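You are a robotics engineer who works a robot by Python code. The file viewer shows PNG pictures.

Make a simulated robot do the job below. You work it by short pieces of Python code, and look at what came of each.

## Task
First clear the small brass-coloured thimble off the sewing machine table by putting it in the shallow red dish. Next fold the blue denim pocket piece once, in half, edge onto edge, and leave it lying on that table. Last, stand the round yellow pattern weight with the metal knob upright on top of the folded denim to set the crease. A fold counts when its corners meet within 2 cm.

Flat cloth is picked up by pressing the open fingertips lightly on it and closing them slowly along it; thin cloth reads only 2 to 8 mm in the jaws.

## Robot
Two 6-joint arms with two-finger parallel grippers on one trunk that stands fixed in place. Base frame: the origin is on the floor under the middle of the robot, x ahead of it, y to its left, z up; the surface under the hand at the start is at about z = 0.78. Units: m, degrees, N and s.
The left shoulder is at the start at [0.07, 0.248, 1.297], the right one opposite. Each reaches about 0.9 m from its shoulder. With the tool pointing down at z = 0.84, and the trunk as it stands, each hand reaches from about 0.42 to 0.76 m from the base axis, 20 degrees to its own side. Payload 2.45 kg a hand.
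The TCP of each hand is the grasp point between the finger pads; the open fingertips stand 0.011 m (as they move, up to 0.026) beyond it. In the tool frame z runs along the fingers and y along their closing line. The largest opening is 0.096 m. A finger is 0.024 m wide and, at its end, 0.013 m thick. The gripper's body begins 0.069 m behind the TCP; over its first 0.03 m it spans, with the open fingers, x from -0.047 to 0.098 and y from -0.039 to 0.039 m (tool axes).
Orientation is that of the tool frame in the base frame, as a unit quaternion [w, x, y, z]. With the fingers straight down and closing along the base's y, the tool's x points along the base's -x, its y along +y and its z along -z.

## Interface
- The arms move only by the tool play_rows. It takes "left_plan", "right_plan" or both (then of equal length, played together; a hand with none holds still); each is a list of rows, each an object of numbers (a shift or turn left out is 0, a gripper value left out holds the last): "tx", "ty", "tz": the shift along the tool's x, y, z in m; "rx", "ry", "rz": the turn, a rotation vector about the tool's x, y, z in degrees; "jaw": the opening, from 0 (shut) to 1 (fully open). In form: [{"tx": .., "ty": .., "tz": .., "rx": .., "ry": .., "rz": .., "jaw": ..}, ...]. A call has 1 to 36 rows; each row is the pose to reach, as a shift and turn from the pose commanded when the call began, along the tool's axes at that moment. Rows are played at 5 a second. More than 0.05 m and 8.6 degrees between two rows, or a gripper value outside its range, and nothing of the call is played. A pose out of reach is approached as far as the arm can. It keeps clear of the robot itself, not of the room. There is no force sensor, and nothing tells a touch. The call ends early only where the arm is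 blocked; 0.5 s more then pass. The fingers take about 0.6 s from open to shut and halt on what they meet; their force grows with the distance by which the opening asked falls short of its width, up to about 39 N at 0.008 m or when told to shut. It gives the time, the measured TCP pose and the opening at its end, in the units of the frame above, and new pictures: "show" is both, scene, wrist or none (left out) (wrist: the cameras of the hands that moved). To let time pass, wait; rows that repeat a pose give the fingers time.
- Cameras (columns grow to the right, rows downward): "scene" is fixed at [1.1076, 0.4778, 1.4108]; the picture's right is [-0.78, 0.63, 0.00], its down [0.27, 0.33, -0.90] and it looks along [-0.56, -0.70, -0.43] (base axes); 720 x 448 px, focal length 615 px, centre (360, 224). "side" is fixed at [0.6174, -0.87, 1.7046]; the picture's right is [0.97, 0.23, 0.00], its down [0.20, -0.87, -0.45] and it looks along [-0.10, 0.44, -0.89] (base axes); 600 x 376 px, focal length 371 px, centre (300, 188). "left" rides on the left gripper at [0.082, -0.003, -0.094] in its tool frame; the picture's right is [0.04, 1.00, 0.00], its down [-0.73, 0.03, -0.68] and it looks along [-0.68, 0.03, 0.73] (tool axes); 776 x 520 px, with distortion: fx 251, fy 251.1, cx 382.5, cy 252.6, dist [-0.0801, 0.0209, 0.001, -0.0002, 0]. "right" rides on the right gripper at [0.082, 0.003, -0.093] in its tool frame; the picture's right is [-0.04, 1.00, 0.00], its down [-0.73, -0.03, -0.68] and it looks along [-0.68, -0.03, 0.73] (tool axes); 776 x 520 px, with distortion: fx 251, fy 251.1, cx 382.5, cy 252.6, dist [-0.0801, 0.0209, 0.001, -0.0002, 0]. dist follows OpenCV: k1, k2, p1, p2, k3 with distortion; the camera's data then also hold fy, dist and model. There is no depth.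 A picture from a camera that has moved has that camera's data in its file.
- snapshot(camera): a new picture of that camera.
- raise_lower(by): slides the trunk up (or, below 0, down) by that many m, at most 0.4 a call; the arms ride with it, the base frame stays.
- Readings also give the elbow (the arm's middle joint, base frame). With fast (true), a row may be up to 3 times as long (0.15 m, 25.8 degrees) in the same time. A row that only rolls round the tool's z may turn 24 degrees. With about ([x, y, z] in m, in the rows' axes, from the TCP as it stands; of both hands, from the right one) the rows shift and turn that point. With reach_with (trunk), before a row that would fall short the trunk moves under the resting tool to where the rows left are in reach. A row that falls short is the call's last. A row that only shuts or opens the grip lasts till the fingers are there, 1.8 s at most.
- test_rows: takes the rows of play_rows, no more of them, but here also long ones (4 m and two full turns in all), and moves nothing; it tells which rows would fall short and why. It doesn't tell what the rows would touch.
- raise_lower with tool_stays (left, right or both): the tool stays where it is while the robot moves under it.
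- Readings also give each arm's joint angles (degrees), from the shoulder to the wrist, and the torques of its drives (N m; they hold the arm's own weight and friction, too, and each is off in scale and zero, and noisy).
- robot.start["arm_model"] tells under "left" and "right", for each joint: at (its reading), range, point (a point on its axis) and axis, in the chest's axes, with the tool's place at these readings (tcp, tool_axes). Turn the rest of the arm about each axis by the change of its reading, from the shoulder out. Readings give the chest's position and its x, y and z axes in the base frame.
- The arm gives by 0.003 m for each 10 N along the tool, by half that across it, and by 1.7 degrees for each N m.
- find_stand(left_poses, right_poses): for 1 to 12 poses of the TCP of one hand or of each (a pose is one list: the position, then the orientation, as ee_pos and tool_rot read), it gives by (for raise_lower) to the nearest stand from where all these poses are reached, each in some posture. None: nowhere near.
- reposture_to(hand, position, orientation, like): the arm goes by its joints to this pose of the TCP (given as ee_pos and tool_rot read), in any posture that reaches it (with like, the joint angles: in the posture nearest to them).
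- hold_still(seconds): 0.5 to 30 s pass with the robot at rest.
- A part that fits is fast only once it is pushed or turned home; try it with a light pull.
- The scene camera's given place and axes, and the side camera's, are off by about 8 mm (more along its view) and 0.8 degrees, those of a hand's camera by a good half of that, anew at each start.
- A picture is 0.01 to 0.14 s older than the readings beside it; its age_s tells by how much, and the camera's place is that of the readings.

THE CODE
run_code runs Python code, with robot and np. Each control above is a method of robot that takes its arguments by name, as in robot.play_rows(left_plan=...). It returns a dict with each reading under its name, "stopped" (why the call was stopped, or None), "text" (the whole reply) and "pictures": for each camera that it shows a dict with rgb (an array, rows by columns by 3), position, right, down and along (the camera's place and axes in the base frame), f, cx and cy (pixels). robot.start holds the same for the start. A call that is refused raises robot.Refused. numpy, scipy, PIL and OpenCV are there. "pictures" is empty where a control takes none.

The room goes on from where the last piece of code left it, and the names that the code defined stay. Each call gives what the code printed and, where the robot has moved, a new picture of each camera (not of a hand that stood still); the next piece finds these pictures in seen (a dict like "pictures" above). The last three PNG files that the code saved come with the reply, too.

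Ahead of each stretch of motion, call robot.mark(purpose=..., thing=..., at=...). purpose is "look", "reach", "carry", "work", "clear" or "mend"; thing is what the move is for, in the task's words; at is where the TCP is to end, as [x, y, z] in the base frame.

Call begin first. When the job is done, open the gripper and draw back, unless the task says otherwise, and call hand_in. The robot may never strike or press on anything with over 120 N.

Request:
begin()

```text
The code runs in /workdir/runs/start0.
t: 0.0
left_ee_pos: [0.68, 0.2475, 1.0878]
left_tool_rot: [-0.001, -0.001, 1.0, 0.0]
left_finger_gap: 0.0962
left_joint angles: [120.6, 0.1, 0.0, 68.0, 0.0, -52.4, -0.1]
left_joint torques: [24.59, -0.28, 0.15, -8.79, -0.2, 0.37, 0.25]
left_elbow: [0.4096, 0.2501, 1.4645]
right_ee_pos: [0.383, -0.4621, 1.0893]
right_tool_rot: [0.0, 0.0, 1.0, 0.001]
right_finger_gap: 0.096
right_joint angles: [169.6, 75.1, 0.0, 125.4, -84.0, -72.8, 35.9]
right_joint torques: [8.35, -15.9, 1.54, -2.28, 0.18, 0.08, -0.17]
right_elbow: [0.1191, -0.6086, 1.3869]
trunk travel left (down, up): [-0.782, 0.058]
chest position: [0.0051, -0.002, 1.297]
chest axes: [[1.0, 0.0, -0.0036], [0.0, 1.0, 0.0015], [0.0036, -0.0015, 1.0]]
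at 0 s; pictures: scene, right, left, side
```

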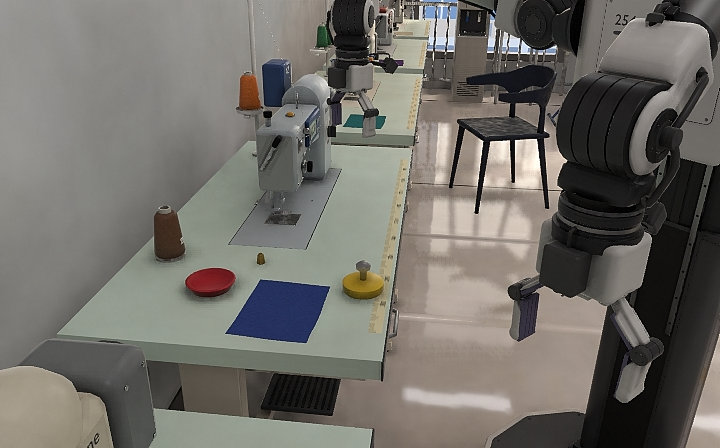

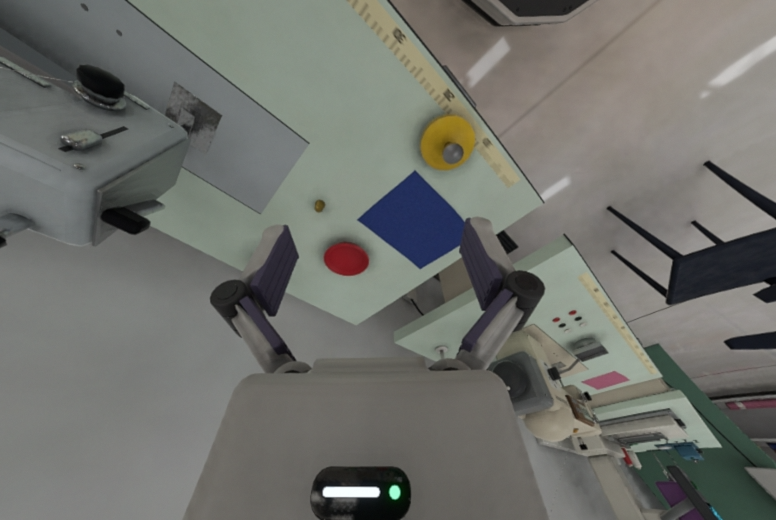

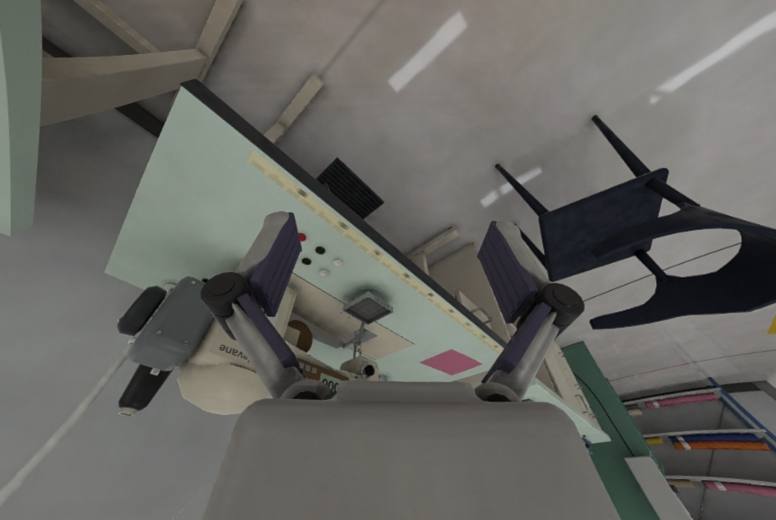

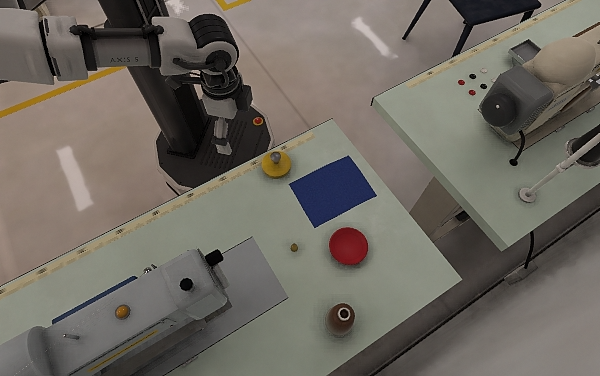

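```python
from PIL import Image
import cv2
S=robot.start
print(S.keys())
for k,p in S['pictures'].items():
    print(k,{a:(b if a!='rgb' else b.shape) for a,b in p.items()})
print(S['arm_model'])
def crop(p,box,s,name):
    im=Image.fromarray(p['rgb']).crop(box); im=im.resize((im.width*s,im.height*s),Image.BICUBIC); im.save(name)
P=S['pictures']
crop(P['scene'],(140,190,420,370),4,'a.png')
crop(P['side'],(240,120,400,350),5,'b.png')
crop(P['right'],(290,90,510,300),5,'c.png')
```

```text
dict_keys(['stopped', 'text', 't', 'left_ee_pos', 'left_tool_rot', 'left_finger_gap', 'left_joint angles', 'left_joint torques', 'left_elbow', 'right_ee_pos', 'right_tool_rot', 'right_finger_gap', 'right_joint angles', 'right_joint torques', 'right_elbow', 'trunk travel left (down, up)', 'chest position', 'chest axes', 'pictures', 'arm_model'])
scene {'position': array([1.1076, 0.4778, 1.4108]), 'right': array([-0.7804,  0.6252,  0.    ]), 'down': array([ 0.2681,  0.3347, -0.9034]), 'along': array([-0.5648, -0.705 , -0.4288]), 'f': 615.4, 'cx': 360.0, 'cy': 224.0, 'age_s': 0.065, 'rgb': (448, 720, 3)}
right {'position': array([ 0.3003, -0.4603,  1.1823]), 'right': array([4.000e-02, 9.992e-01, 4.000e-04]), 'down': array([ 0.7332, -0.0297,  0.6793]), 'along': array([ 0.6788, -0.0269, -0.7338]), 'f': 251.0, 'cx': 382.5, 'cy': 252.6, 'fy': 251.1, 'dist': array([-0.0801,  0.0209,  0.001 , -0.0002,  0.    ]), 'model': 'radial', 'age_s': 0.039, 'rgb': (520, 776, 3)}
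left {'position': array([0.5984, 0.2444, 1.1822]), 'right': array([-0.0392,  0.9992,  0.0013]), 'down': array([0.7323, 0.028 , 0.6804]), 'along': array([ 0.6798,  0.0276, -0.7328]), 'f': 251.0, 'cx': 382.5, 'cy': 252.6, 'fy': 251.1, 'dist': array([-0.0801,  0.0209,  0.001 , -0.0002,  0.    ]), 'model': 'radial', 'age_s': 0.049, 'rgb': (520, 776, 3)}
side {'position': array([ 0.6174, -0.87  ,  1.7046]), 'right': array([0.9743, 0.2251, 0.    ]), 'down': array([ 0.2008, -0.8694, -0.4515]), 'along': array([-0.1016,  0.4399, -0.8923]), 'f': 371.1, 'cx': 300.0, 'cy': 188.0, 'age_s': 0.081, 'rgb': (376, 600, 3)}
{'left': {'at': [120.57, 0.07, 0.0, 67.98, 0.01, -52.39, -0.08], 'range': [[-66.0, 170.0], [-23.0, 147.0], [0.0, 0.0], [2.0, 144.0], [-164.0, 164.0], [-115.0, 115.0], [-172.0, 172.0]], 'point': [[0.0653, 0.1778, 0.0002], [0.0653, 0.2502, 0.0001], [0.1622, 0.2504, 0.0578], [0.404, 0.2509, 0.1658], [0.5021, 0.2509, 0.1302], [0.6706, 0.2508, 0.0023], [0.671, 0.2507, -0.0527]], 'axis': [[0.0, -1.0, 0.0015], [-0.5117, 0.0013, 0.8592], [0.0, 0.0, 0.0], [-0.0011, 1.0, -0.0021], [-0.7965, 0.0004, 0.6047], [0.0012, -1.0, 0.0023], [-0.0071, 0.0023, 1.0]], 'slides': [False, False, False, False, False, False, False], 'tcp': [0.6721, 0.2503, -0.2043], 'tool_axes': [[-1.0, 0.0001, -0.0071], [0.0001, 1.0, -0.0023], [0.0071, -0.0023, -1.0]]}, 'right': {'at': [169.64, 75.11, 0.0, 125.43, -84.04, -72.85, 35.92], 'range': [[-66.0, 170.0], [-23.0, 147.0], [0.0, 0.0], [2.0, 144.0], [-164.0, 164.0], [-115.0, 115.0], [-172.0, 172.0]], 'point': [[0.0653, -0.174, 0.0007], [0.0653, -0.2463, 0.0009], [0.0704, -0.3552, 0.0295], [0.1128, -0.6093, 0.091], [0.2089, -0.578, 0.0653], [0.3731, -0.4595, 0.0037], [0.3734, -0.4596, -0.0513]], 'axis': [[0.0, -1.0, 0.0015], [0.9844, -0.0003, -0.1762], [0.0,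 0.0, 0.0], [0.1703, 0.2583, 0.9509], [0.7758, 0.5599, -0.291], [0.5866, -0.8098, 0.0058], [0.0067, -0.0023, -1.0]], 'slides': [False, False, False, False, False, False, False], 'tcp': [0.3744, -0.46, -0.2029], 'tool_axes': [[-1.0, 0.0, -0.0067], [0.0, 1.0, -0.0023], [0.0067, -0.0023, -1.0]]}}
at 0 s; pictures: a.png, b.png, c.png
```

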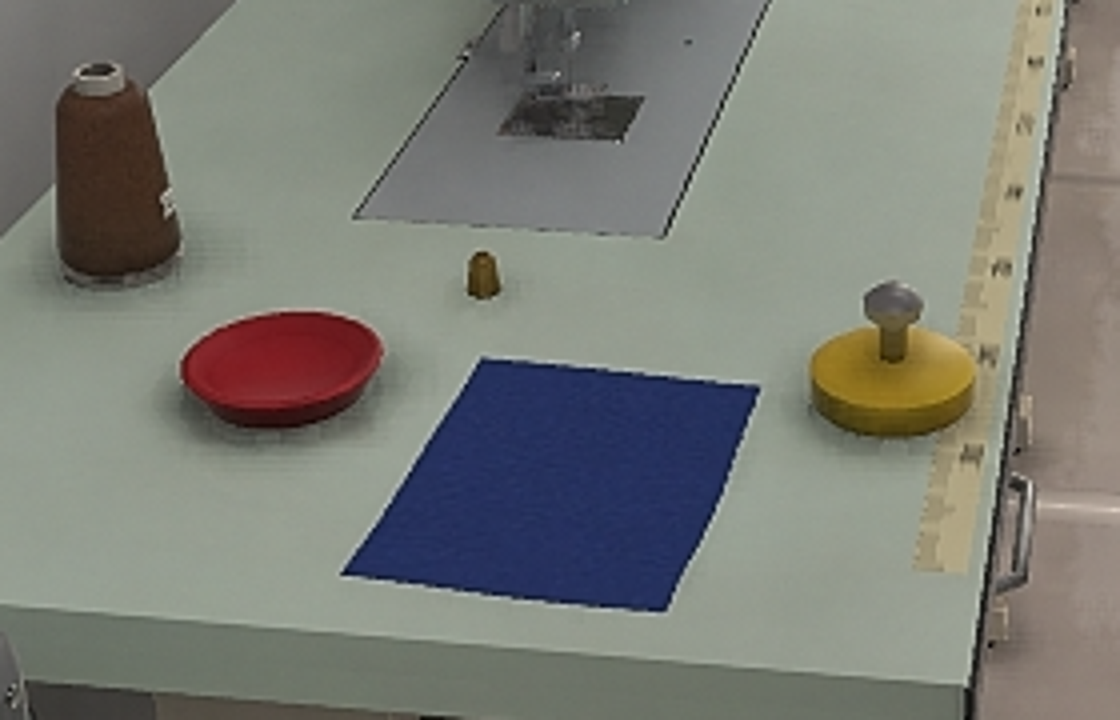

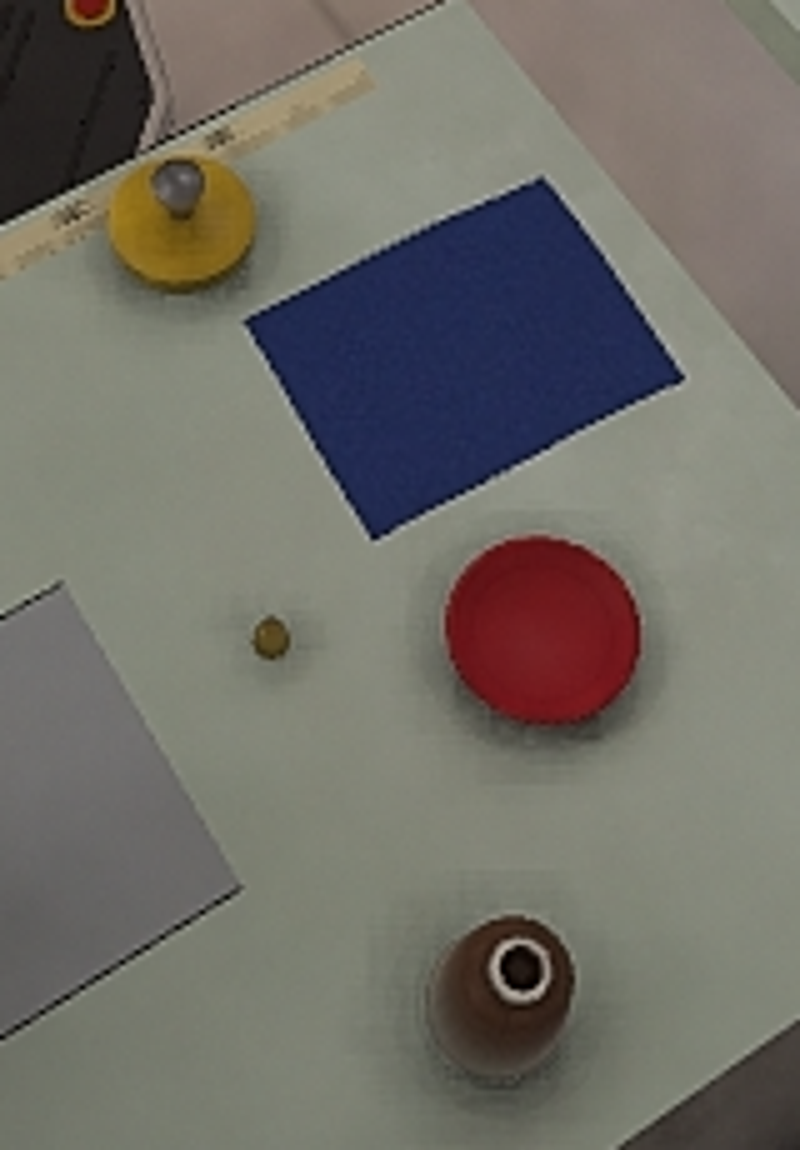

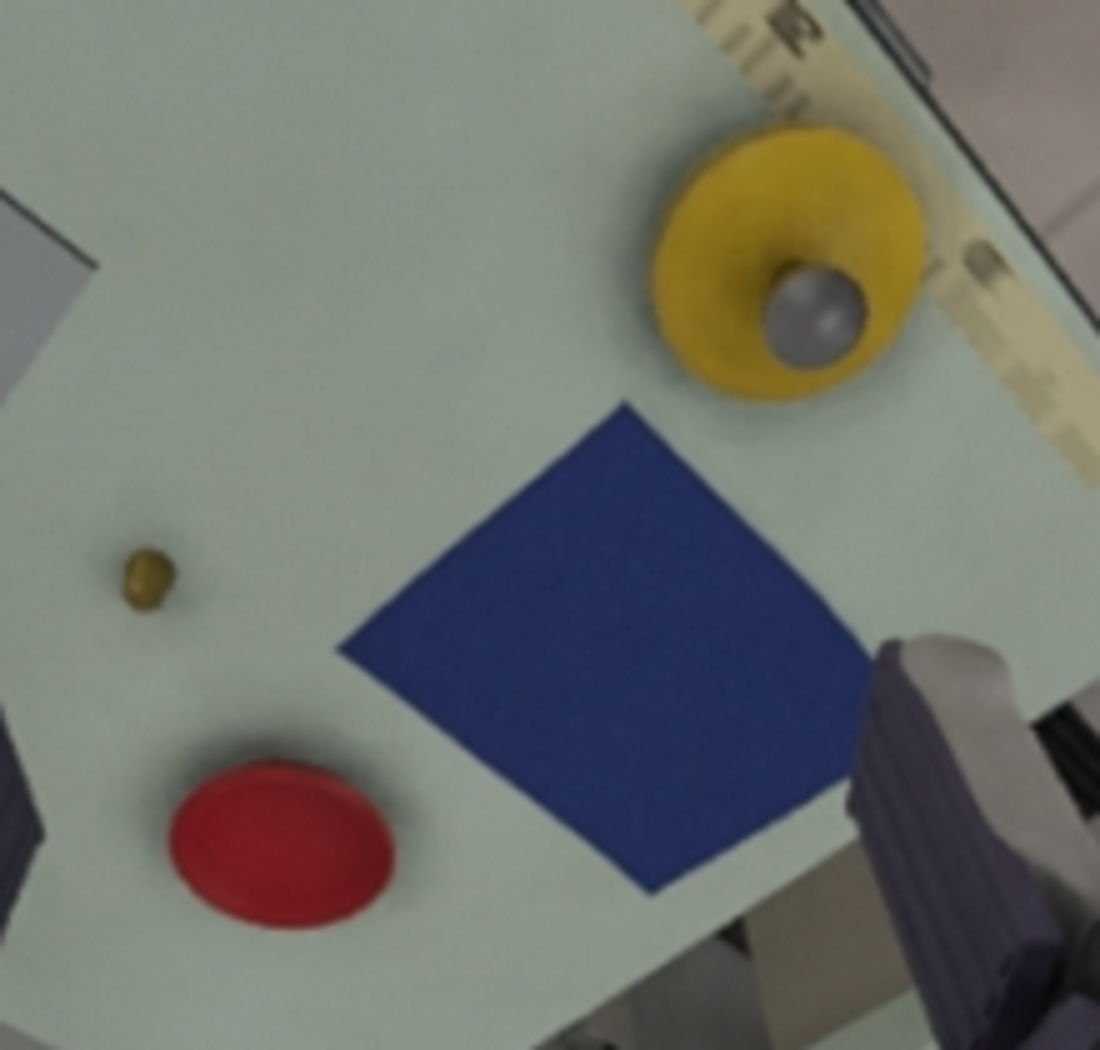

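```python
from scipy.spatial.transform import Rotation as Rot
from scipy.optimize import least_squares
np.set_printoptions(precision=4,suppress=True)
def ray(p,u,v):
    if 'dist' in p:
        K=np.array([[p['f'],0,p['cx']],[0,p['fy'],p['cy']],[0,0,1]])
        x,y=cv2.undistortPointsIter(np.array([[[u,v]]],float),K,np.array(p['dist']),None,None,(3,100,1e-9))[0,0]
    else:
        x,y=(u-p['cx'])/p['f'],(v-p['cy'])/p['f']
    d=np.array(p['right'])*x+np.array(p['down'])*y+np.array(p['along'])
    return np.array(p['position']),d/np.linalg.norm(d)
def proj(p,X):
    d=np.array(X)-p['position']; x=d@p['right']/(d@p['along']); y=d@p['down']/(d@p['along'])
    if 'dist' in p:
        k1,k2,p1,p2,k3=p['dist']; r2=x*x+y*y; g=1+k1*r2+k2*r2*r2
        x,y=x*g+2*p1*x*y+p2*(r2+2*x*x), y*g+p1*(r2+2*y*y)+2*p2*x*y
    return np.array([p['cx']+p['f']*x,p['cy']+p.get('fy',p['f'])*y])
def onz(p,u,v,z):
    o,d=ray(p,u,v); return o+d*(z-o[2])/d[2]
def tri(rs):
    A=np.zeros((3,3));b=np.zeros(3)
    for o,d in rs:
        M=np.eye(3)-np.outer(d,d);A+=M;b+=M@o
    X=np.linalg.solve(A,b)
    return X,[round(float(np.linalg.norm(np.cross(X-o,d))),4) for o,d in rs]
sc=lambda X,Y:(140+X/4,190+Y/4)
sd=lambda X,Y:(240+X/5,120+Y/5)
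rt=lambda X,Y:(290+X/5-.5,90+Y/5-.5)
obs={
'A':dict(scene=sc(761,386),side=sd(244,321),right=rt(625,400)),
'B':dict(scene=sc(482,357),side=sd(374,542),right=rt(335,649)),
'C':dict(scene=sc(340,574),side=sd(686,379),right=rt(652,895)),
'D':dict(scene=sc(667,612),side=sd(544,176)),
'thimble':dict(scene=sc(483,276),side=sd(271,638),right=rt(148,580)),
'dish':dict(scene=sc(283,361),side=sd(543,630),right=rt(282,846)),
'knob':dict(scene=sc(893,302),side=sd(178,183),right=rt(815,317)),
'plate1':dict(scene=sc(665,238),side=sd(62,581),right=rt(99,266)),
'plate2':dict(scene=sc(353,217),side=sd(242,887),right=(261,213)),
'cone':dict(scene=sc(98,71),side=sd(520,969)),
}
for k,o in obs.items():
    X,e=tri([ray(P[c],*uv) for c,uv in o.items()])
    print(k,X,e, [onz(P[c],*uv,0.78)[:2] for c,uv in o.items()])
```

```text
A [ 0.4828 -0.405   0.7635] [0.0066, 0.007, 0.0105] [array([ 0.5019, -0.372 ]), array([ 0.4788, -0.4096]), array([ 0.4839, -0.4135])]
B [ 0.581  -0.5176  0.7662] [0.0083, 0.0044, 0.0105] [array([ 0.5948, -0.4822]), array([ 0.5772, -0.5221]), array([ 0.582 , -0.5221])]
C [ 0.7298 -0.3843  0.7683] [0.0058, 0.0031, 0.0076] [array([ 0.7375, -0.3596]), array([ 0.7254, -0.3897]), array([ 0.7263, -0.3902])]
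D [ 0.6282 -0.2672  0.7632] [0.0013, 0.0013] [array([ 0.642, -0.248]), array([ 0.6269, -0.2774])]
thimble [ 0.5409 -0.5838  0.7728] [0.0088, 0.0051, 0.011] [array([ 0.551 , -0.5558]), array([ 0.5363, -0.5856]), array([ 0.5475, -0.5889])]
dish [ 0.6748 -0.5508  0.7826] [0.0077, 0.0025, 0.0089] [array([ 0.6746, -0.5411]), array([ 0.6725, -0.5498]), array([ 0.6877, -0.5576])]
knob [ 0.4349 -0.3562  0.8164] [0.0058, 0.008, 0.0101] [array([ 0.3981, -0.397 ]), array([ 0.4197, -0.3302]), array([ 0.4571, -0.3529])]
plate1 [ 0.4264 -0.5771  0.7623] [0.0096, 0.0078, 0.013] [array([ 0.4507, -0.5312]), array([ 0.4225, -0.5802]), array([ 0.4315, -0.581 ])]
plate2 [ 0.5558 -0.707   0.7649] [0.0094, 0.0053, 0.0112] [array([ 0.5726, -0.6611]), array([ 0.5517, -0.7108]), array([ 0.5582, -0.7063])]
cone [ 0.6803 -0.7326  0.874 ] [0.0024, 0.0024] [array([ 0.603 , -0.9436]), array([ 0.6899, -0.718 ])]
at 0 s; pictures: none, as the robot has not moved
```

```python
crop(P['scene'],(220,0,440,260),4,'a.png')
crop(P['side'],(100,60,350,376),4,'b.png')
crop(P['right'],(0,0,330,330),3,'c.png')
```

```text
at 0 s; pictures: a.png, b.png, c.png
```

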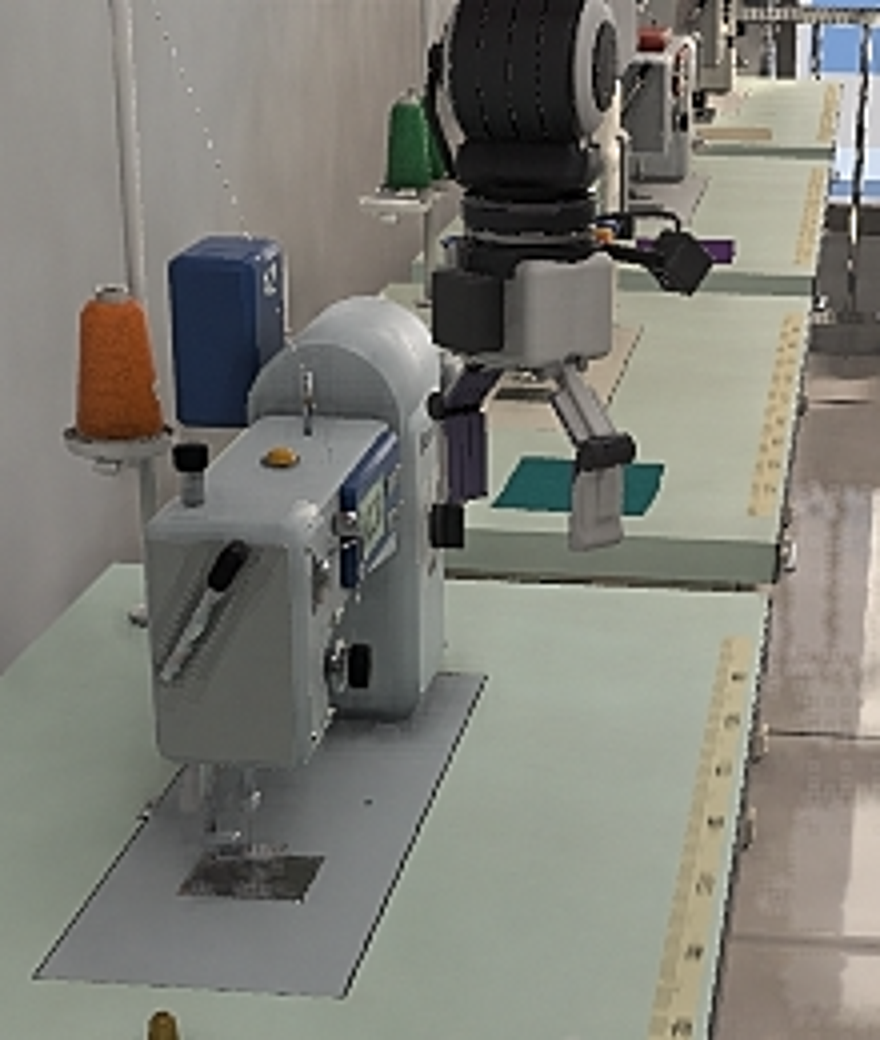

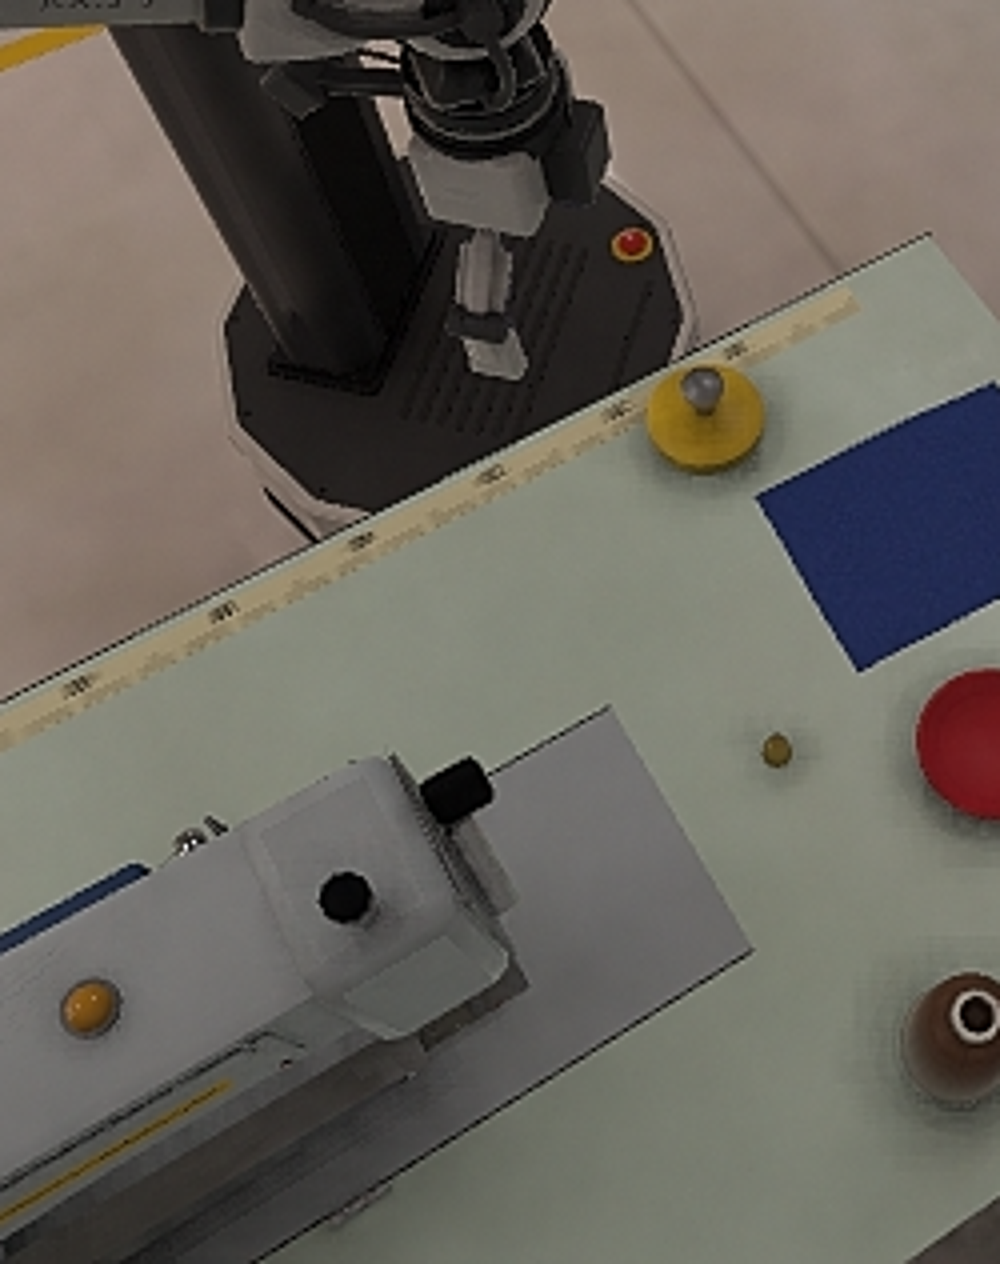

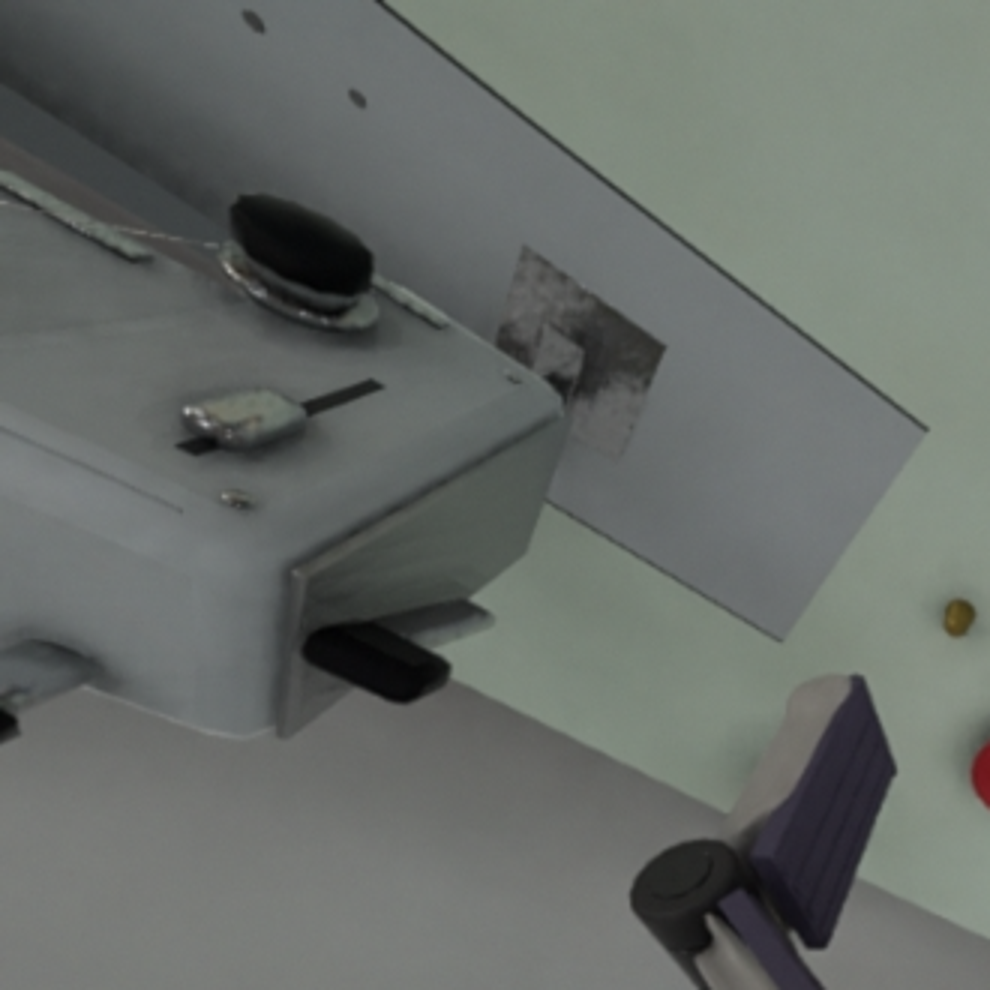

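```python
def q2R(q): return Rot.from_quat([q[1],q[2],q[3],q[0]]).as_matrix()
def R2q(R):
    x,y,z,w=Rot.from_matrix(R).as_quat(); return [float(w),float(x),float(y),float(z)]
def corr(p,e):
    R=np.array([p['right'],p['down'],p['along']]).T
    R2=R@Rot.from_rotvec(e[3:]).as_matrix()
    q=dict(p); q['position']=np.array(p['position'])+R@e[:3]; q['right'],q['down'],q['along']=R2.T
    return q
sc2=lambda X,Y:(220+X/4,Y/4)
sd2=lambda X,Y:(100+X/4,60+Y/4)
rt2=lambda X,Y:(X/3-.5,Y/3-.5)
obs['plate2']['right']=rt2(782,641)
obs.update({
'np1':dict(scene=sc2(323,856),right=rt2(523,245)),
'np2':dict(scene=sc2(303,901),right=rt2(666,347)),
'np3':dict(scene=sc2(179,893),right=rt2(622,458)),
'tc1':dict(scene=sc(966,686),side=sd2(932,235),right=(543,202)),
'tc2':dict(scene=(58,334),side=(461,279),right=(356,324)),
'lever':dict(scene=sc2(236,550),side=sd2(470,785),right=rt2(420,675)),
'button':dict(scene=sc2(281,457),side=sd2(90,1007)),
'bknob':dict(scene=sc2(190,452),side=sd2(345,897)),
'tape':dict(scene=sc(967,573),side=sd2(850,290)),
})
OB=[]  # (name, cam, picture, uv, sigma)
for k,o in obs.items():
    for c,uv in o.items(): OB.append((k,c,P[c],np.array(uv),2.0 if k in('lever','dish','tc1','tc2') else 0.8))
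flat=['A','B','C','D','plate1','plate2','np1','np2','np3','tc1','tc2','tape']
known={'rfL':np.array([0.383,-0.4621+0.054,1.0893-0.011]),'rfR':np.array([0.383,-0.4621-0.054,1.0893-0.011])}
OB+= [('rfL','scene',P['scene'],np.array(sc2(596,546)),1.5),('rfR','side',P['side'],np.array(sd2(497,376)),1.5)]
def bundle(OB,verbose=True):
    names=sorted({o[0] for o in OB}-set(known)); cams=['scene','side','right']
    X0=[]
    for n in names:
        rs=[ray(o[2],*o[3]) for o in OB if o[0]==n]
        X0.append(tri(rs)[0] if len(rs)>1 else rs[0][0]+rs[0][1]*0.3)
    x0=np.r_[np.zeros(18),0.77,np.ravel(X0)]
    def f(x):
        E={c:x[6*i:6*i+6] for i,c in enumerate(cams)}; X=dict(zip(names,x[19:].reshape(-1,3))); X.update(known)
        r=[(proj(corr(p,E[c]),X[n])-uv)/s for n,c,p,uv,s in OB]
        for c in cams:
            k=0.55 if c=='right' else 1
            r.append(E[c]/(k*np.array([.005,.005,.009,.009,.009,.009])))
        r.append([(X[n][2]-x[18])/0.001 for n in names if n in flat])
        return np.concatenate(r)
    s=least_squares(f,x0,x_scale=0.01,loss='soft_l1',f_scale=2)
    E={c:s.x[6*i:6*i+6] for i,c in enumerate(cams)}; X=dict(zip(names,s.x[19:].reshape(-1,3)))
    sd_=np.sqrt(np.diag(np.linalg.inv(s.jac.T@s.jac)))
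    if verbose:
        print('cost',s.cost,'table',s.x[18],'+-',sd_[18])
        for c in cams: print(c,E[c][:3],np.degrees(E[c][3:]))
        for i,n in enumerate(names): print(n,X[n],sd_[19+3*i:22+3*i],[ (o[1],np.round(s.fun[2*j:2*j+2]*o[4],1).tolist()) for j,o in enumerate(OB) if o[0]==n and np.abs(s.fun[2*j:2*j+2]).max()>1.5])
    return E,X,s.x[18]
E,X,ZT=bundle(OB)
def Rtool(yaw,tilt=0,roll=0):
    # yaw: heading of the hand's front (-tool x); tilt>0: fingers lean to the front; roll: about the front axis
    return Rot.from_euler('z',yaw,degrees=True).as_matrix()@Rot.from_euler('x',roll,degrees=True).as_matrix()@Rot.from_euler('y',-tilt,degrees=True).as_matrix()@np.diag([-1.,1,-1])
for yaw in (-30,-10):
  for tilt in (0,10,20,30):
    R=Rtool(yaw,tilt)
    print(yaw,tilt,R[:,2],robot.find_stand(right_poses=[[*X['thimble'][:2],0.80,*R2q(R)],[*X['dish'][:2],0.80,*R2q(R)],[*X['dish'][:2],0.87,*R2q(R)]])['text'])
```

```text
cost 11.900639209301428 table 0.7810278951862504 +- 0.003265592874409203
scene [-0.0004 -0.0023  0.0002] [ 0.9382 -0.2382 -0.5135]
side [ 0.0015 -0.0022  0.0032] [-0.016  -0.0033 -0.2703]
right [ 0.0022 -0.0001 -0.0103] [0.0346 0.0242 0.3097]
A [ 0.4801 -0.4089  0.7809] [0.0026 0.0027 0.0033] []
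B [ 0.5783 -0.5197  0.7812] [0.0028 0.0029 0.0033] []
C [ 0.7258 -0.387   0.7813] [0.0032 0.0031 0.0033] []
D [ 0.6268 -0.2754  0.7811] [0.0031 0.0033 0.0033] []
bknob [ 0.3944 -0.7733  1.0507] [0.0027 0.0033 0.0032] []
button [ 0.2911 -0.8399  1.0182] [0.0032 0.0038 0.0035] []
cone [ 0.6821 -0.7332  0.8965] [0.0031 0.0036 0.0035] []
dish [ 0.6719 -0.5525  0.7965] [0.004  0.0042 0.0049] []
knob [ 0.4326 -0.3614  0.8336] [0.0025 0.0026 0.0032] []
lever [ 0.4167 -0.6974  1.004 ] [0.0031 0.0043 0.0039] [('scene', [-1.6, 3.8])]
np1 [ 0.3261 -0.753   0.781 ] [0.003  0.004  0.0034] []
np2 [ 0.3744 -0.7038  0.7811] [0.0029 0.0037 0.0034] []
np3 [ 0.4288 -0.7562  0.781 ] [0.0029 0.004  0.0034] []
plate1 [ 0.4255 -0.5787  0.7809] [0.0026 0.0029 0.0034] []
plate2 [ 0.554 -0.708  0.781] [0.0029 0.0035 0.0034] []
tape [ 0.5049 -0.2189  0.7809] [0.0032 0.0033 0.0034] []
tc1 [ 0.5556 -0.1564  0.7809] [0.004  0.0043 0.0034] []
tc2 [ 0.9597 -0.5663  0.7811] [0.0049 0.0051 0.0034] []
thimble [ 0.5388 -0.5853  0.7886] [0.0027 0.003  0.0036] []
-30 0 [ 0.  0. -1.] by: None
-30 10 [ 0.1504 -0.0868 -0.9848] by: -0.2
-30 20 [ 0.2962 -0.171  -0.9397] by: -0.2
-30 30 [ 0.433 -0.25  -0.866] by: -0.3
-10 0 [ 0.  0. -1.] by: None
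-10 10 [ 0.171  -0.0302 -0.9848] by: -0.2
-10 20 [ 0.3368 -0.0594 -0.9397] by: -0.2
-10 30 [ 0.4924 -0.0868 -0.866 ] by: -0.3
at 0 s; pictures: scene, side
```

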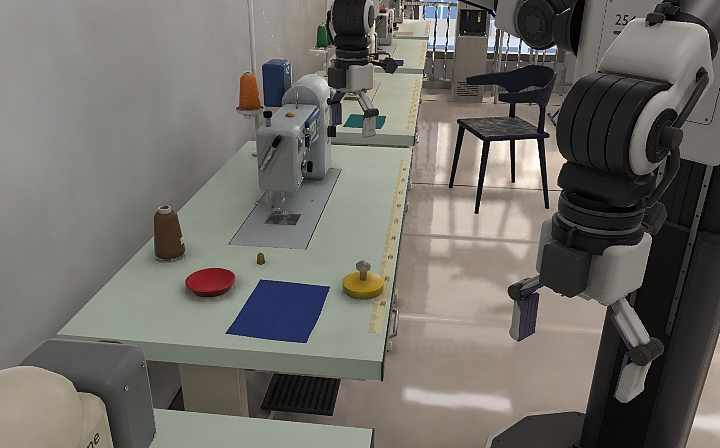

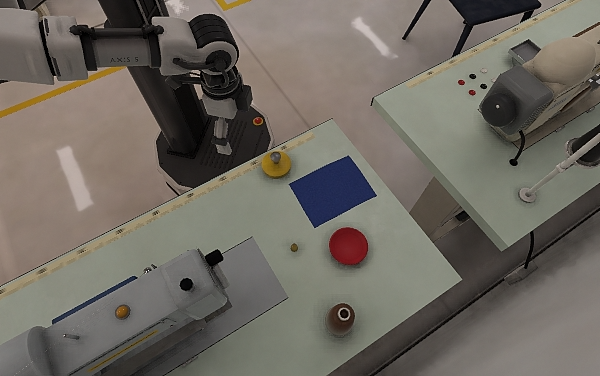

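```python
AM=S['arm_model']['right']
def fk(q,chest):
    R=np.eye(3);t=np.zeros(3);pts=[];axs=[]
    for i in range(7):
        a=np.array(AM['axis'][i]);p=np.array(AM['point'][i])
        pts.append(R@p+t);axs.append(R@a)
        if i==2: continue
        Ri=Rot.from_rotvec(a/np.linalg.norm(a)*np.radians(q[i]-AM['at'][i])).as_matrix()
        t=R@(p-Ri@p)+t;R=R@Ri
    C=np.array(S['chest axes']).T
    return C@(R@np.array(AM['tcp'])+t)+chest, C@R@np.array(AM['tool_axes']).T, np.array(pts)@C.T+chest, np.array(axs)@C.T
idx=[0,1,3,4,5,6]
def ik(p,R,chest,q0):
    lo=np.array(AM['range'])[idx,0];hi=np.array(AM['range'])[idx,1]
    def full(x): q=np.zeros(7);q[idx]=x;return q
    def f(x):
        pp,RR,_,_=fk(full(x),chest); return np.r_[(pp-p)*1000,np.degrees(Rot.from_matrix(RR@R.T).as_rotvec())*3]
    s=least_squares(f,np.clip(np.array(q0)[idx],lo+.1,hi-.1),bounds=(lo,hi))
    return full(s.x),np.sqrt(2*s.cost)
q0=S['right_joint angles'];ch=np.array(S['chest position'])
print(fk(q0,ch)[:2])
for dz in(-0.15,-0.2):
  for tilt in(15,20):
    c=ch+[0,0,dz];q=q0
    for nm,p in(('th',[.539,-.585,.81]),('thup',[.539,-.585,.86]),('dish',[.672,-.552,.815])):
        q,e=ik(np.array(p),Rtool(-25,tilt),c,q);pts=fk(q,c)[2]
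        print(dz,tilt,nm,np.round(q),round(e,1),'elbow',pts[3],'wrist',pts[5])
u=(X['A']+X['B']-X['C']-X['D'])[:2]/2;print('fold dir',u,np.linalg.norm(u),np.degrees(np.arctan2(u[1],u[0])))
for a,b in('AB','BC','CD','DA'): d=X[b]-X[a];print(a,b,np.linalg.norm(d),np.degrees(np.arctan2(d[1],d[0])))
def pc(name,p): return corr(p,E[name])
# sizes
for nm,pts,z in(('thimble base',[(467,290),(500,290)],.783),('dish',[(180,368),(385,355)],.798),('weight',[(810,372),(976,376)],.797),('knob',[(863,302),(923,302)],.834)):
    a,b=[onz(pc('scene',P['scene']),*sc(*t),z) for t in pts];print(nm,np.linalg.norm(a-b),(a+b)/2)
def zat(p,uv,xy):
    o,d=ray(p,*uv);t=(np.array(xy[:2])-o[:2])@d[:2]/(d[:2]@d[:2]);return (o+t*d)[2]
ps=pc('scene',P['scene'])
print('thimble top',zat(ps,sc(483,256),X['thimble']),'base',zat(ps,sc(483,291),X['thimble']),'knob top',zat(ps,sc(893,281),X['knob']),'disc top',zat(ps,sc(893,366),X['knob']))
```

```text
(array([ 0.3788, -0.4617,  1.0919]), array([[-1.    ,  0.0003,  0.0029],
       [ 0.0003,  1.    , -0.    ],
       [-0.0029, -0.    , -1.    ]]))
-0.15 15 th [122.  48.   0.  87. -60. -21.  35.] 0.0 elbow [ 0.2996 -0.5278  1.2548] wrist [ 0.4906 -0.5624  1.0096]
-0.15 15 thup [131.  50.   0.  90. -64. -28.  36.] 0.0 elbow [ 0.2711 -0.5381  1.281 ] wrist [ 0.4906 -0.5624  1.0596]
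-0.15 15 dish [105.  29.   0.  57. -12. -32.   5.] 0.0 elbow [ 0.3942 -0.433   1.2041] wrist [ 0.6236 -0.5294  1.0146]
-0.15 20 th [ 170.  107.    0.  103. -123.  -55.   41.] 58.9 elbow [ 0.0819 -0.6077  1.0339] wrist [ 0.3895 -0.5705  0.9912]
-0.15 20 thup [ 170.   98.    0.  105. -115.  -55.   44.] 53.7 elbow [ 0.0918 -0.6204  1.0905] wrist [ 0.3973 -0.5723  1.0435]
-0.15 20 dish [ 170.  111.    0.  103. -130.  -38.   43.] 162.8 elbow [ 0.0775 -0.599   1.0092] wrist [ 0.3856 -0.5625  0.9692]
-0.2 15 th [ 170.   97.    0.  104. -111.  -56.   42.] 62.1 elbow [ 0.0932 -0.6214  1.0481] wrist [ 0.3992 -0.5789  0.9993]
-0.2 15 thup [139.  52.   0.  91. -64. -35.  35.] 0.0 elbow [ 0.2451 -0.5442  1.2524] wrist [ 0.4906 -0.5624  1.0596]
-0.2 15 dish [112.  30.   0.  60. -17. -35.   8.] 0.0 elbow [ 0.3824 -0.438   1.1914] wrist [ 0.6236 -0.5294  1.0146]
-0.2 20 th [ 170.   98.    0.  105. -115.  -55.   44.] 53.7 elbow [ 0.0918 -0.6204  1.0405] wrist [ 0.3973 -0.5723  0.9935]
-0.2 20 thup [142.  55.   0.  96. -78. -33.  46.] 0.0 elbow [ 0.2299 -0.5547  1.2484] wrist [ 0.475  -0.5551  1.0542]
-0.2 20 dish [115.  31.   0.  66. -24. -27.  14.] 0.0 elbow [ 0.3756 -0.443   1.2029] wrist [ 0.608  -0.5222  1.0092]
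fold dir [-0.1471 -0.1331] 0.19834642621441828 -137.85206226255903
A B 0.14810170534505446 -48.46193264790481
B C 0.19839595139903404 41.97987560432648
C D 0.14926443359386016 131.58016351743788
D A 0.19829870743593286 -137.68391767935952
thimble base 0.017852714268776583 [ 0.5419 -0.5806  0.783 ]
dish 0.10043807422146757 [ 0.6729 -0.5501  0.798 ]
weight 0.08277711717266698 [ 0.4378 -0.3552  0.797 ]
knob 0.02968580762306631 [ 0.4338 -0.3607  0.834 ]
thimble top 0.8008068966093624 base 0.7794933408241944 knob top 0.8450141611140959 disc top 0.7969039763818194
at 0 s; pictures: none, as the robot has not moved
```

```python
from scipy.spatial.transform import Slerp
from scipy.interpolate import PchipInterpolator
cur={}
def upd(r,sync=False):
    cur['r']=r;cur['p']=np.array(r['right_ee_pos']);cur['R']=q2R(r['right_tool_rot'])
    if sync: cur['cp']=cur['p'].copy();cur['cR']=cur['R'].copy()
    print('stopped',r['stopped'],'t',r['t'],'p',cur['p'],'cmd',cur['cp'],'rot err',np.degrees(Rot.from_matrix(cur['R']@cur['cR'].T).as_rotvec()).round(2),'gap',r['right_finger_gap'],'\n q',r['right_joint angles'],'tau',r['right_joint torques'],'chest',r['chest position'])
def torows(poses):
    rows=[]
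    for p,R,j in poses:
        t=cur['cR'].T@(np.array(p)-cur['cp']);rv=np.degrees(Rot.from_matrix(cur['cR'].T@R).as_rotvec())
        d=dict(zip(('tx','ty','tz','rx','ry','rz'),map(float,np.r_[t,rv])))
        if j is not None:d['jaw']=float(np.clip(j/0.096,0,1))
        rows.append(d)
    return rows
def path(wps,n,ease=True):
    # wps: (pos,R,gap) from the commanded pose on; one smooth curve in n rows
    ps=np.array([cur['cp']]+[w[0] for w in wps]);Rs=[cur['cR']]+[w[1] for w in wps];js=[cur['j']]+[w[2] for w in wps]
    rv=np.array([Rot.from_matrix(R@Rs[0].T).as_rotvec() for R in Rs])
    L=np.r_[0,np.cumsum([max(np.linalg.norm(ps[i+1]-ps[i]),0.3*np.linalg.norm(rv[i+1]-rv[i]),1e-3) for i in range(len(wps))])];L/=L[-1]
    f=PchipInterpolator(L,np.c_[ps,rv,js]);t=np.arange(1,n+1)/n
    if ease:t=0.35*t+0.65*(0.5-0.5*np.cos(np.pi*t))
    return [(v[:3],Rot.from_rotvec(v[3:6]).as_matrix()@Rs[0],v[6]) for v in f(t)]
def play(poses,show=None):
    kw={'show':show} if show else {}
    r=robot.play_rows(right_plan=torows(poses),**kw)
    cur['cp']=np.array(poses[-1][0],float);cur['cR']=poses[-1][1]
    if poses[-1][2] is not None:cur['j']=poses[-1][2]
    upd(r);return r
def test(poses): print(robot.test_rows(right_plan=torows(poses))['text'])
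robot.mark(purpose='reach',thing='brass-coloured thimble',at=[0.383,-0.462,0.889])
r=robot.raise_lower(by=-0.2);cur['j']=0.096;upd(r,True);print(r['text'])
```

```text
stopped None t 2.9 p [ 0.382  -0.4613  0.891 ] cmd [ 0.382  -0.4613  0.891 ] rot err [0. 0. 0.] gap 0.096 
 q [168.9, 74.6, 0.0, 125.2, -83.9, -72.0, 35.8] tau [8.11, -15.51, 1.65, -2.61, 0.1, 0.13, -0.18] chest [0.0038, -0.0012, 1.0977]
t: 2.9
left_ee_pos: [0.6794, 0.2475, 0.8888]
left_tool_rot: [-0.002, -0.001, 1.0, 0.0]
left_finger_gap: 0.0962
left_joint angles: [120.3, 0.1, 0.0, 67.8, -0.1, -52.4, 0.0]
left_joint torques: [23.98, -0.02, 0.55, -8.81, -0.15, 0.39, 0.11]
left_elbow: [0.4091, 0.2522, 1.2605]
right_ee_pos: [0.382, -0.4613, 0.891]
right_tool_rot: [-0.001, 0.0, 1.0, 0.002]
right_finger_gap: 0.096
right_joint angles: [168.9, 74.6, 0.0, 125.2, -83.9, -72.0, 35.8]
right_joint torques: [8.11, -15.51, 1.65, -2.61, 0.1, 0.13, -0.18]
right_elbow: [0.119, -0.6085, 1.1915]
trunk travel left (down, up): [-0.582, 0.258]
chest position: [0.0038, -0.0012, 1.0977]
chest axes: [[1.0, 0.0, -0.0035], [0.0, 1.0, 0.0013], [0.0035, -0.0013, 1.0]]
at 3 s; pictures: scene, right, left, side
```

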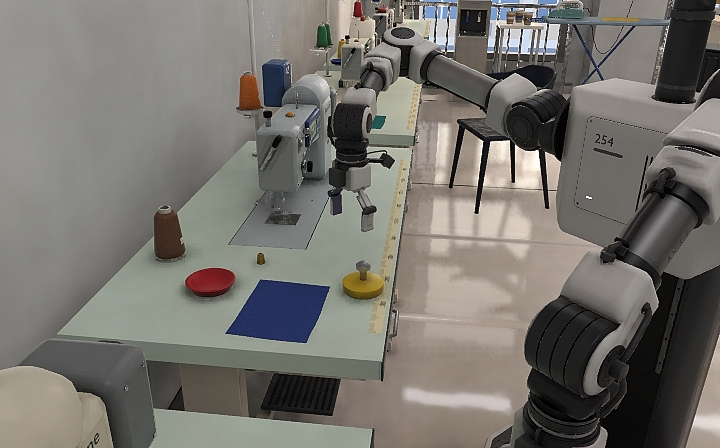

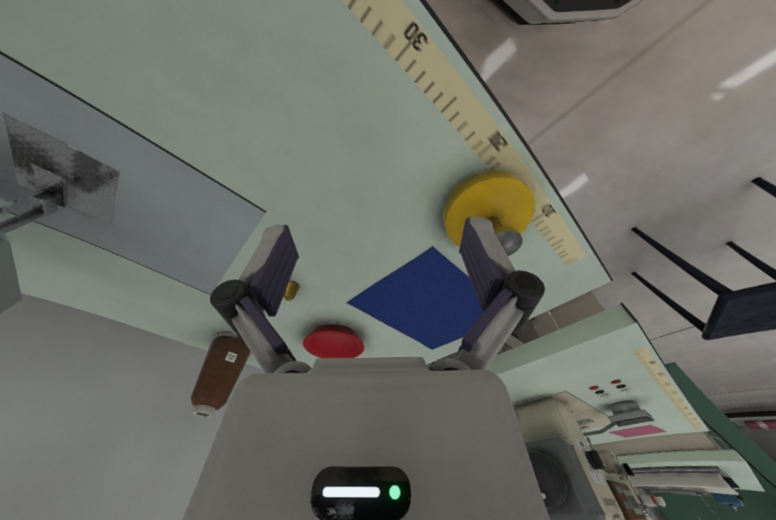

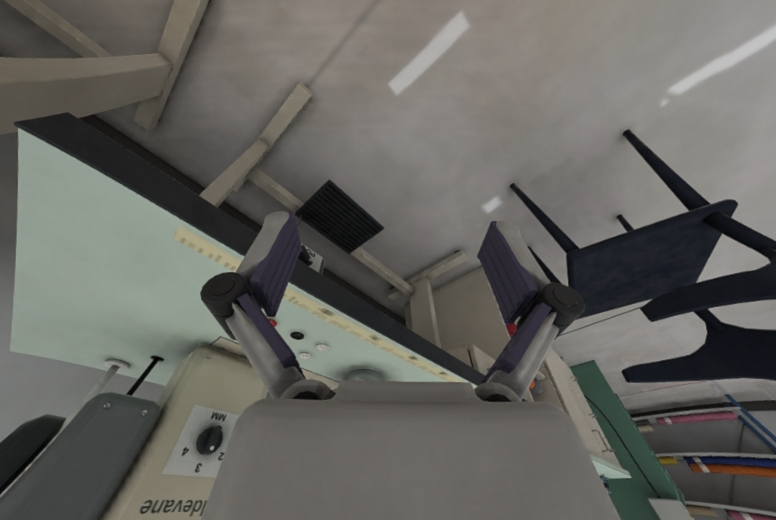

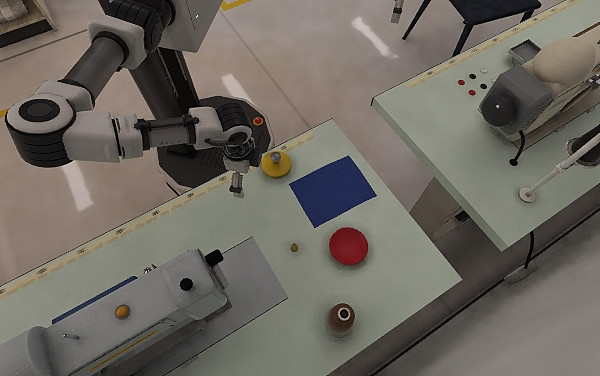

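```python
P1=dict(seen)
from PIL import ImageDraw
def view(p,cam,box,s,name,pts=None):
    im=Image.fromarray(p['rgb']).crop(box); im=im.resize((im.width*s,im.height*s),Image.BICUBIC)
    d=ImageDraw.Draw(im)
    for k,x in (pts or {}).items():
        u,v=proj(pc(cam,p),x);o=.5 if cam=='right' else 0
        a,b=(u+o-box[0])*s,(v+o-box[1])*s
        d.ellipse((a-2,b-2,a+2,b+2),fill=(0,255,255));d.text((a+5,b+3),k,fill=(0,255,255))
    im.save(name)
view(P1['right'],'right',(200,160,620,420),3,'a.png',X)
view(P1['right'],'right',(0,100,280,300),4,'b.png',X)
view(P1['scene'],'scene',(310,140,410,250),8,'c.png',{'L':cur['p']+[0,.048,-.011],'R':cur['p']+[0,-.048,-.011]})
```

```text
at 3 s; pictures: a.png, b.png, c.png
```

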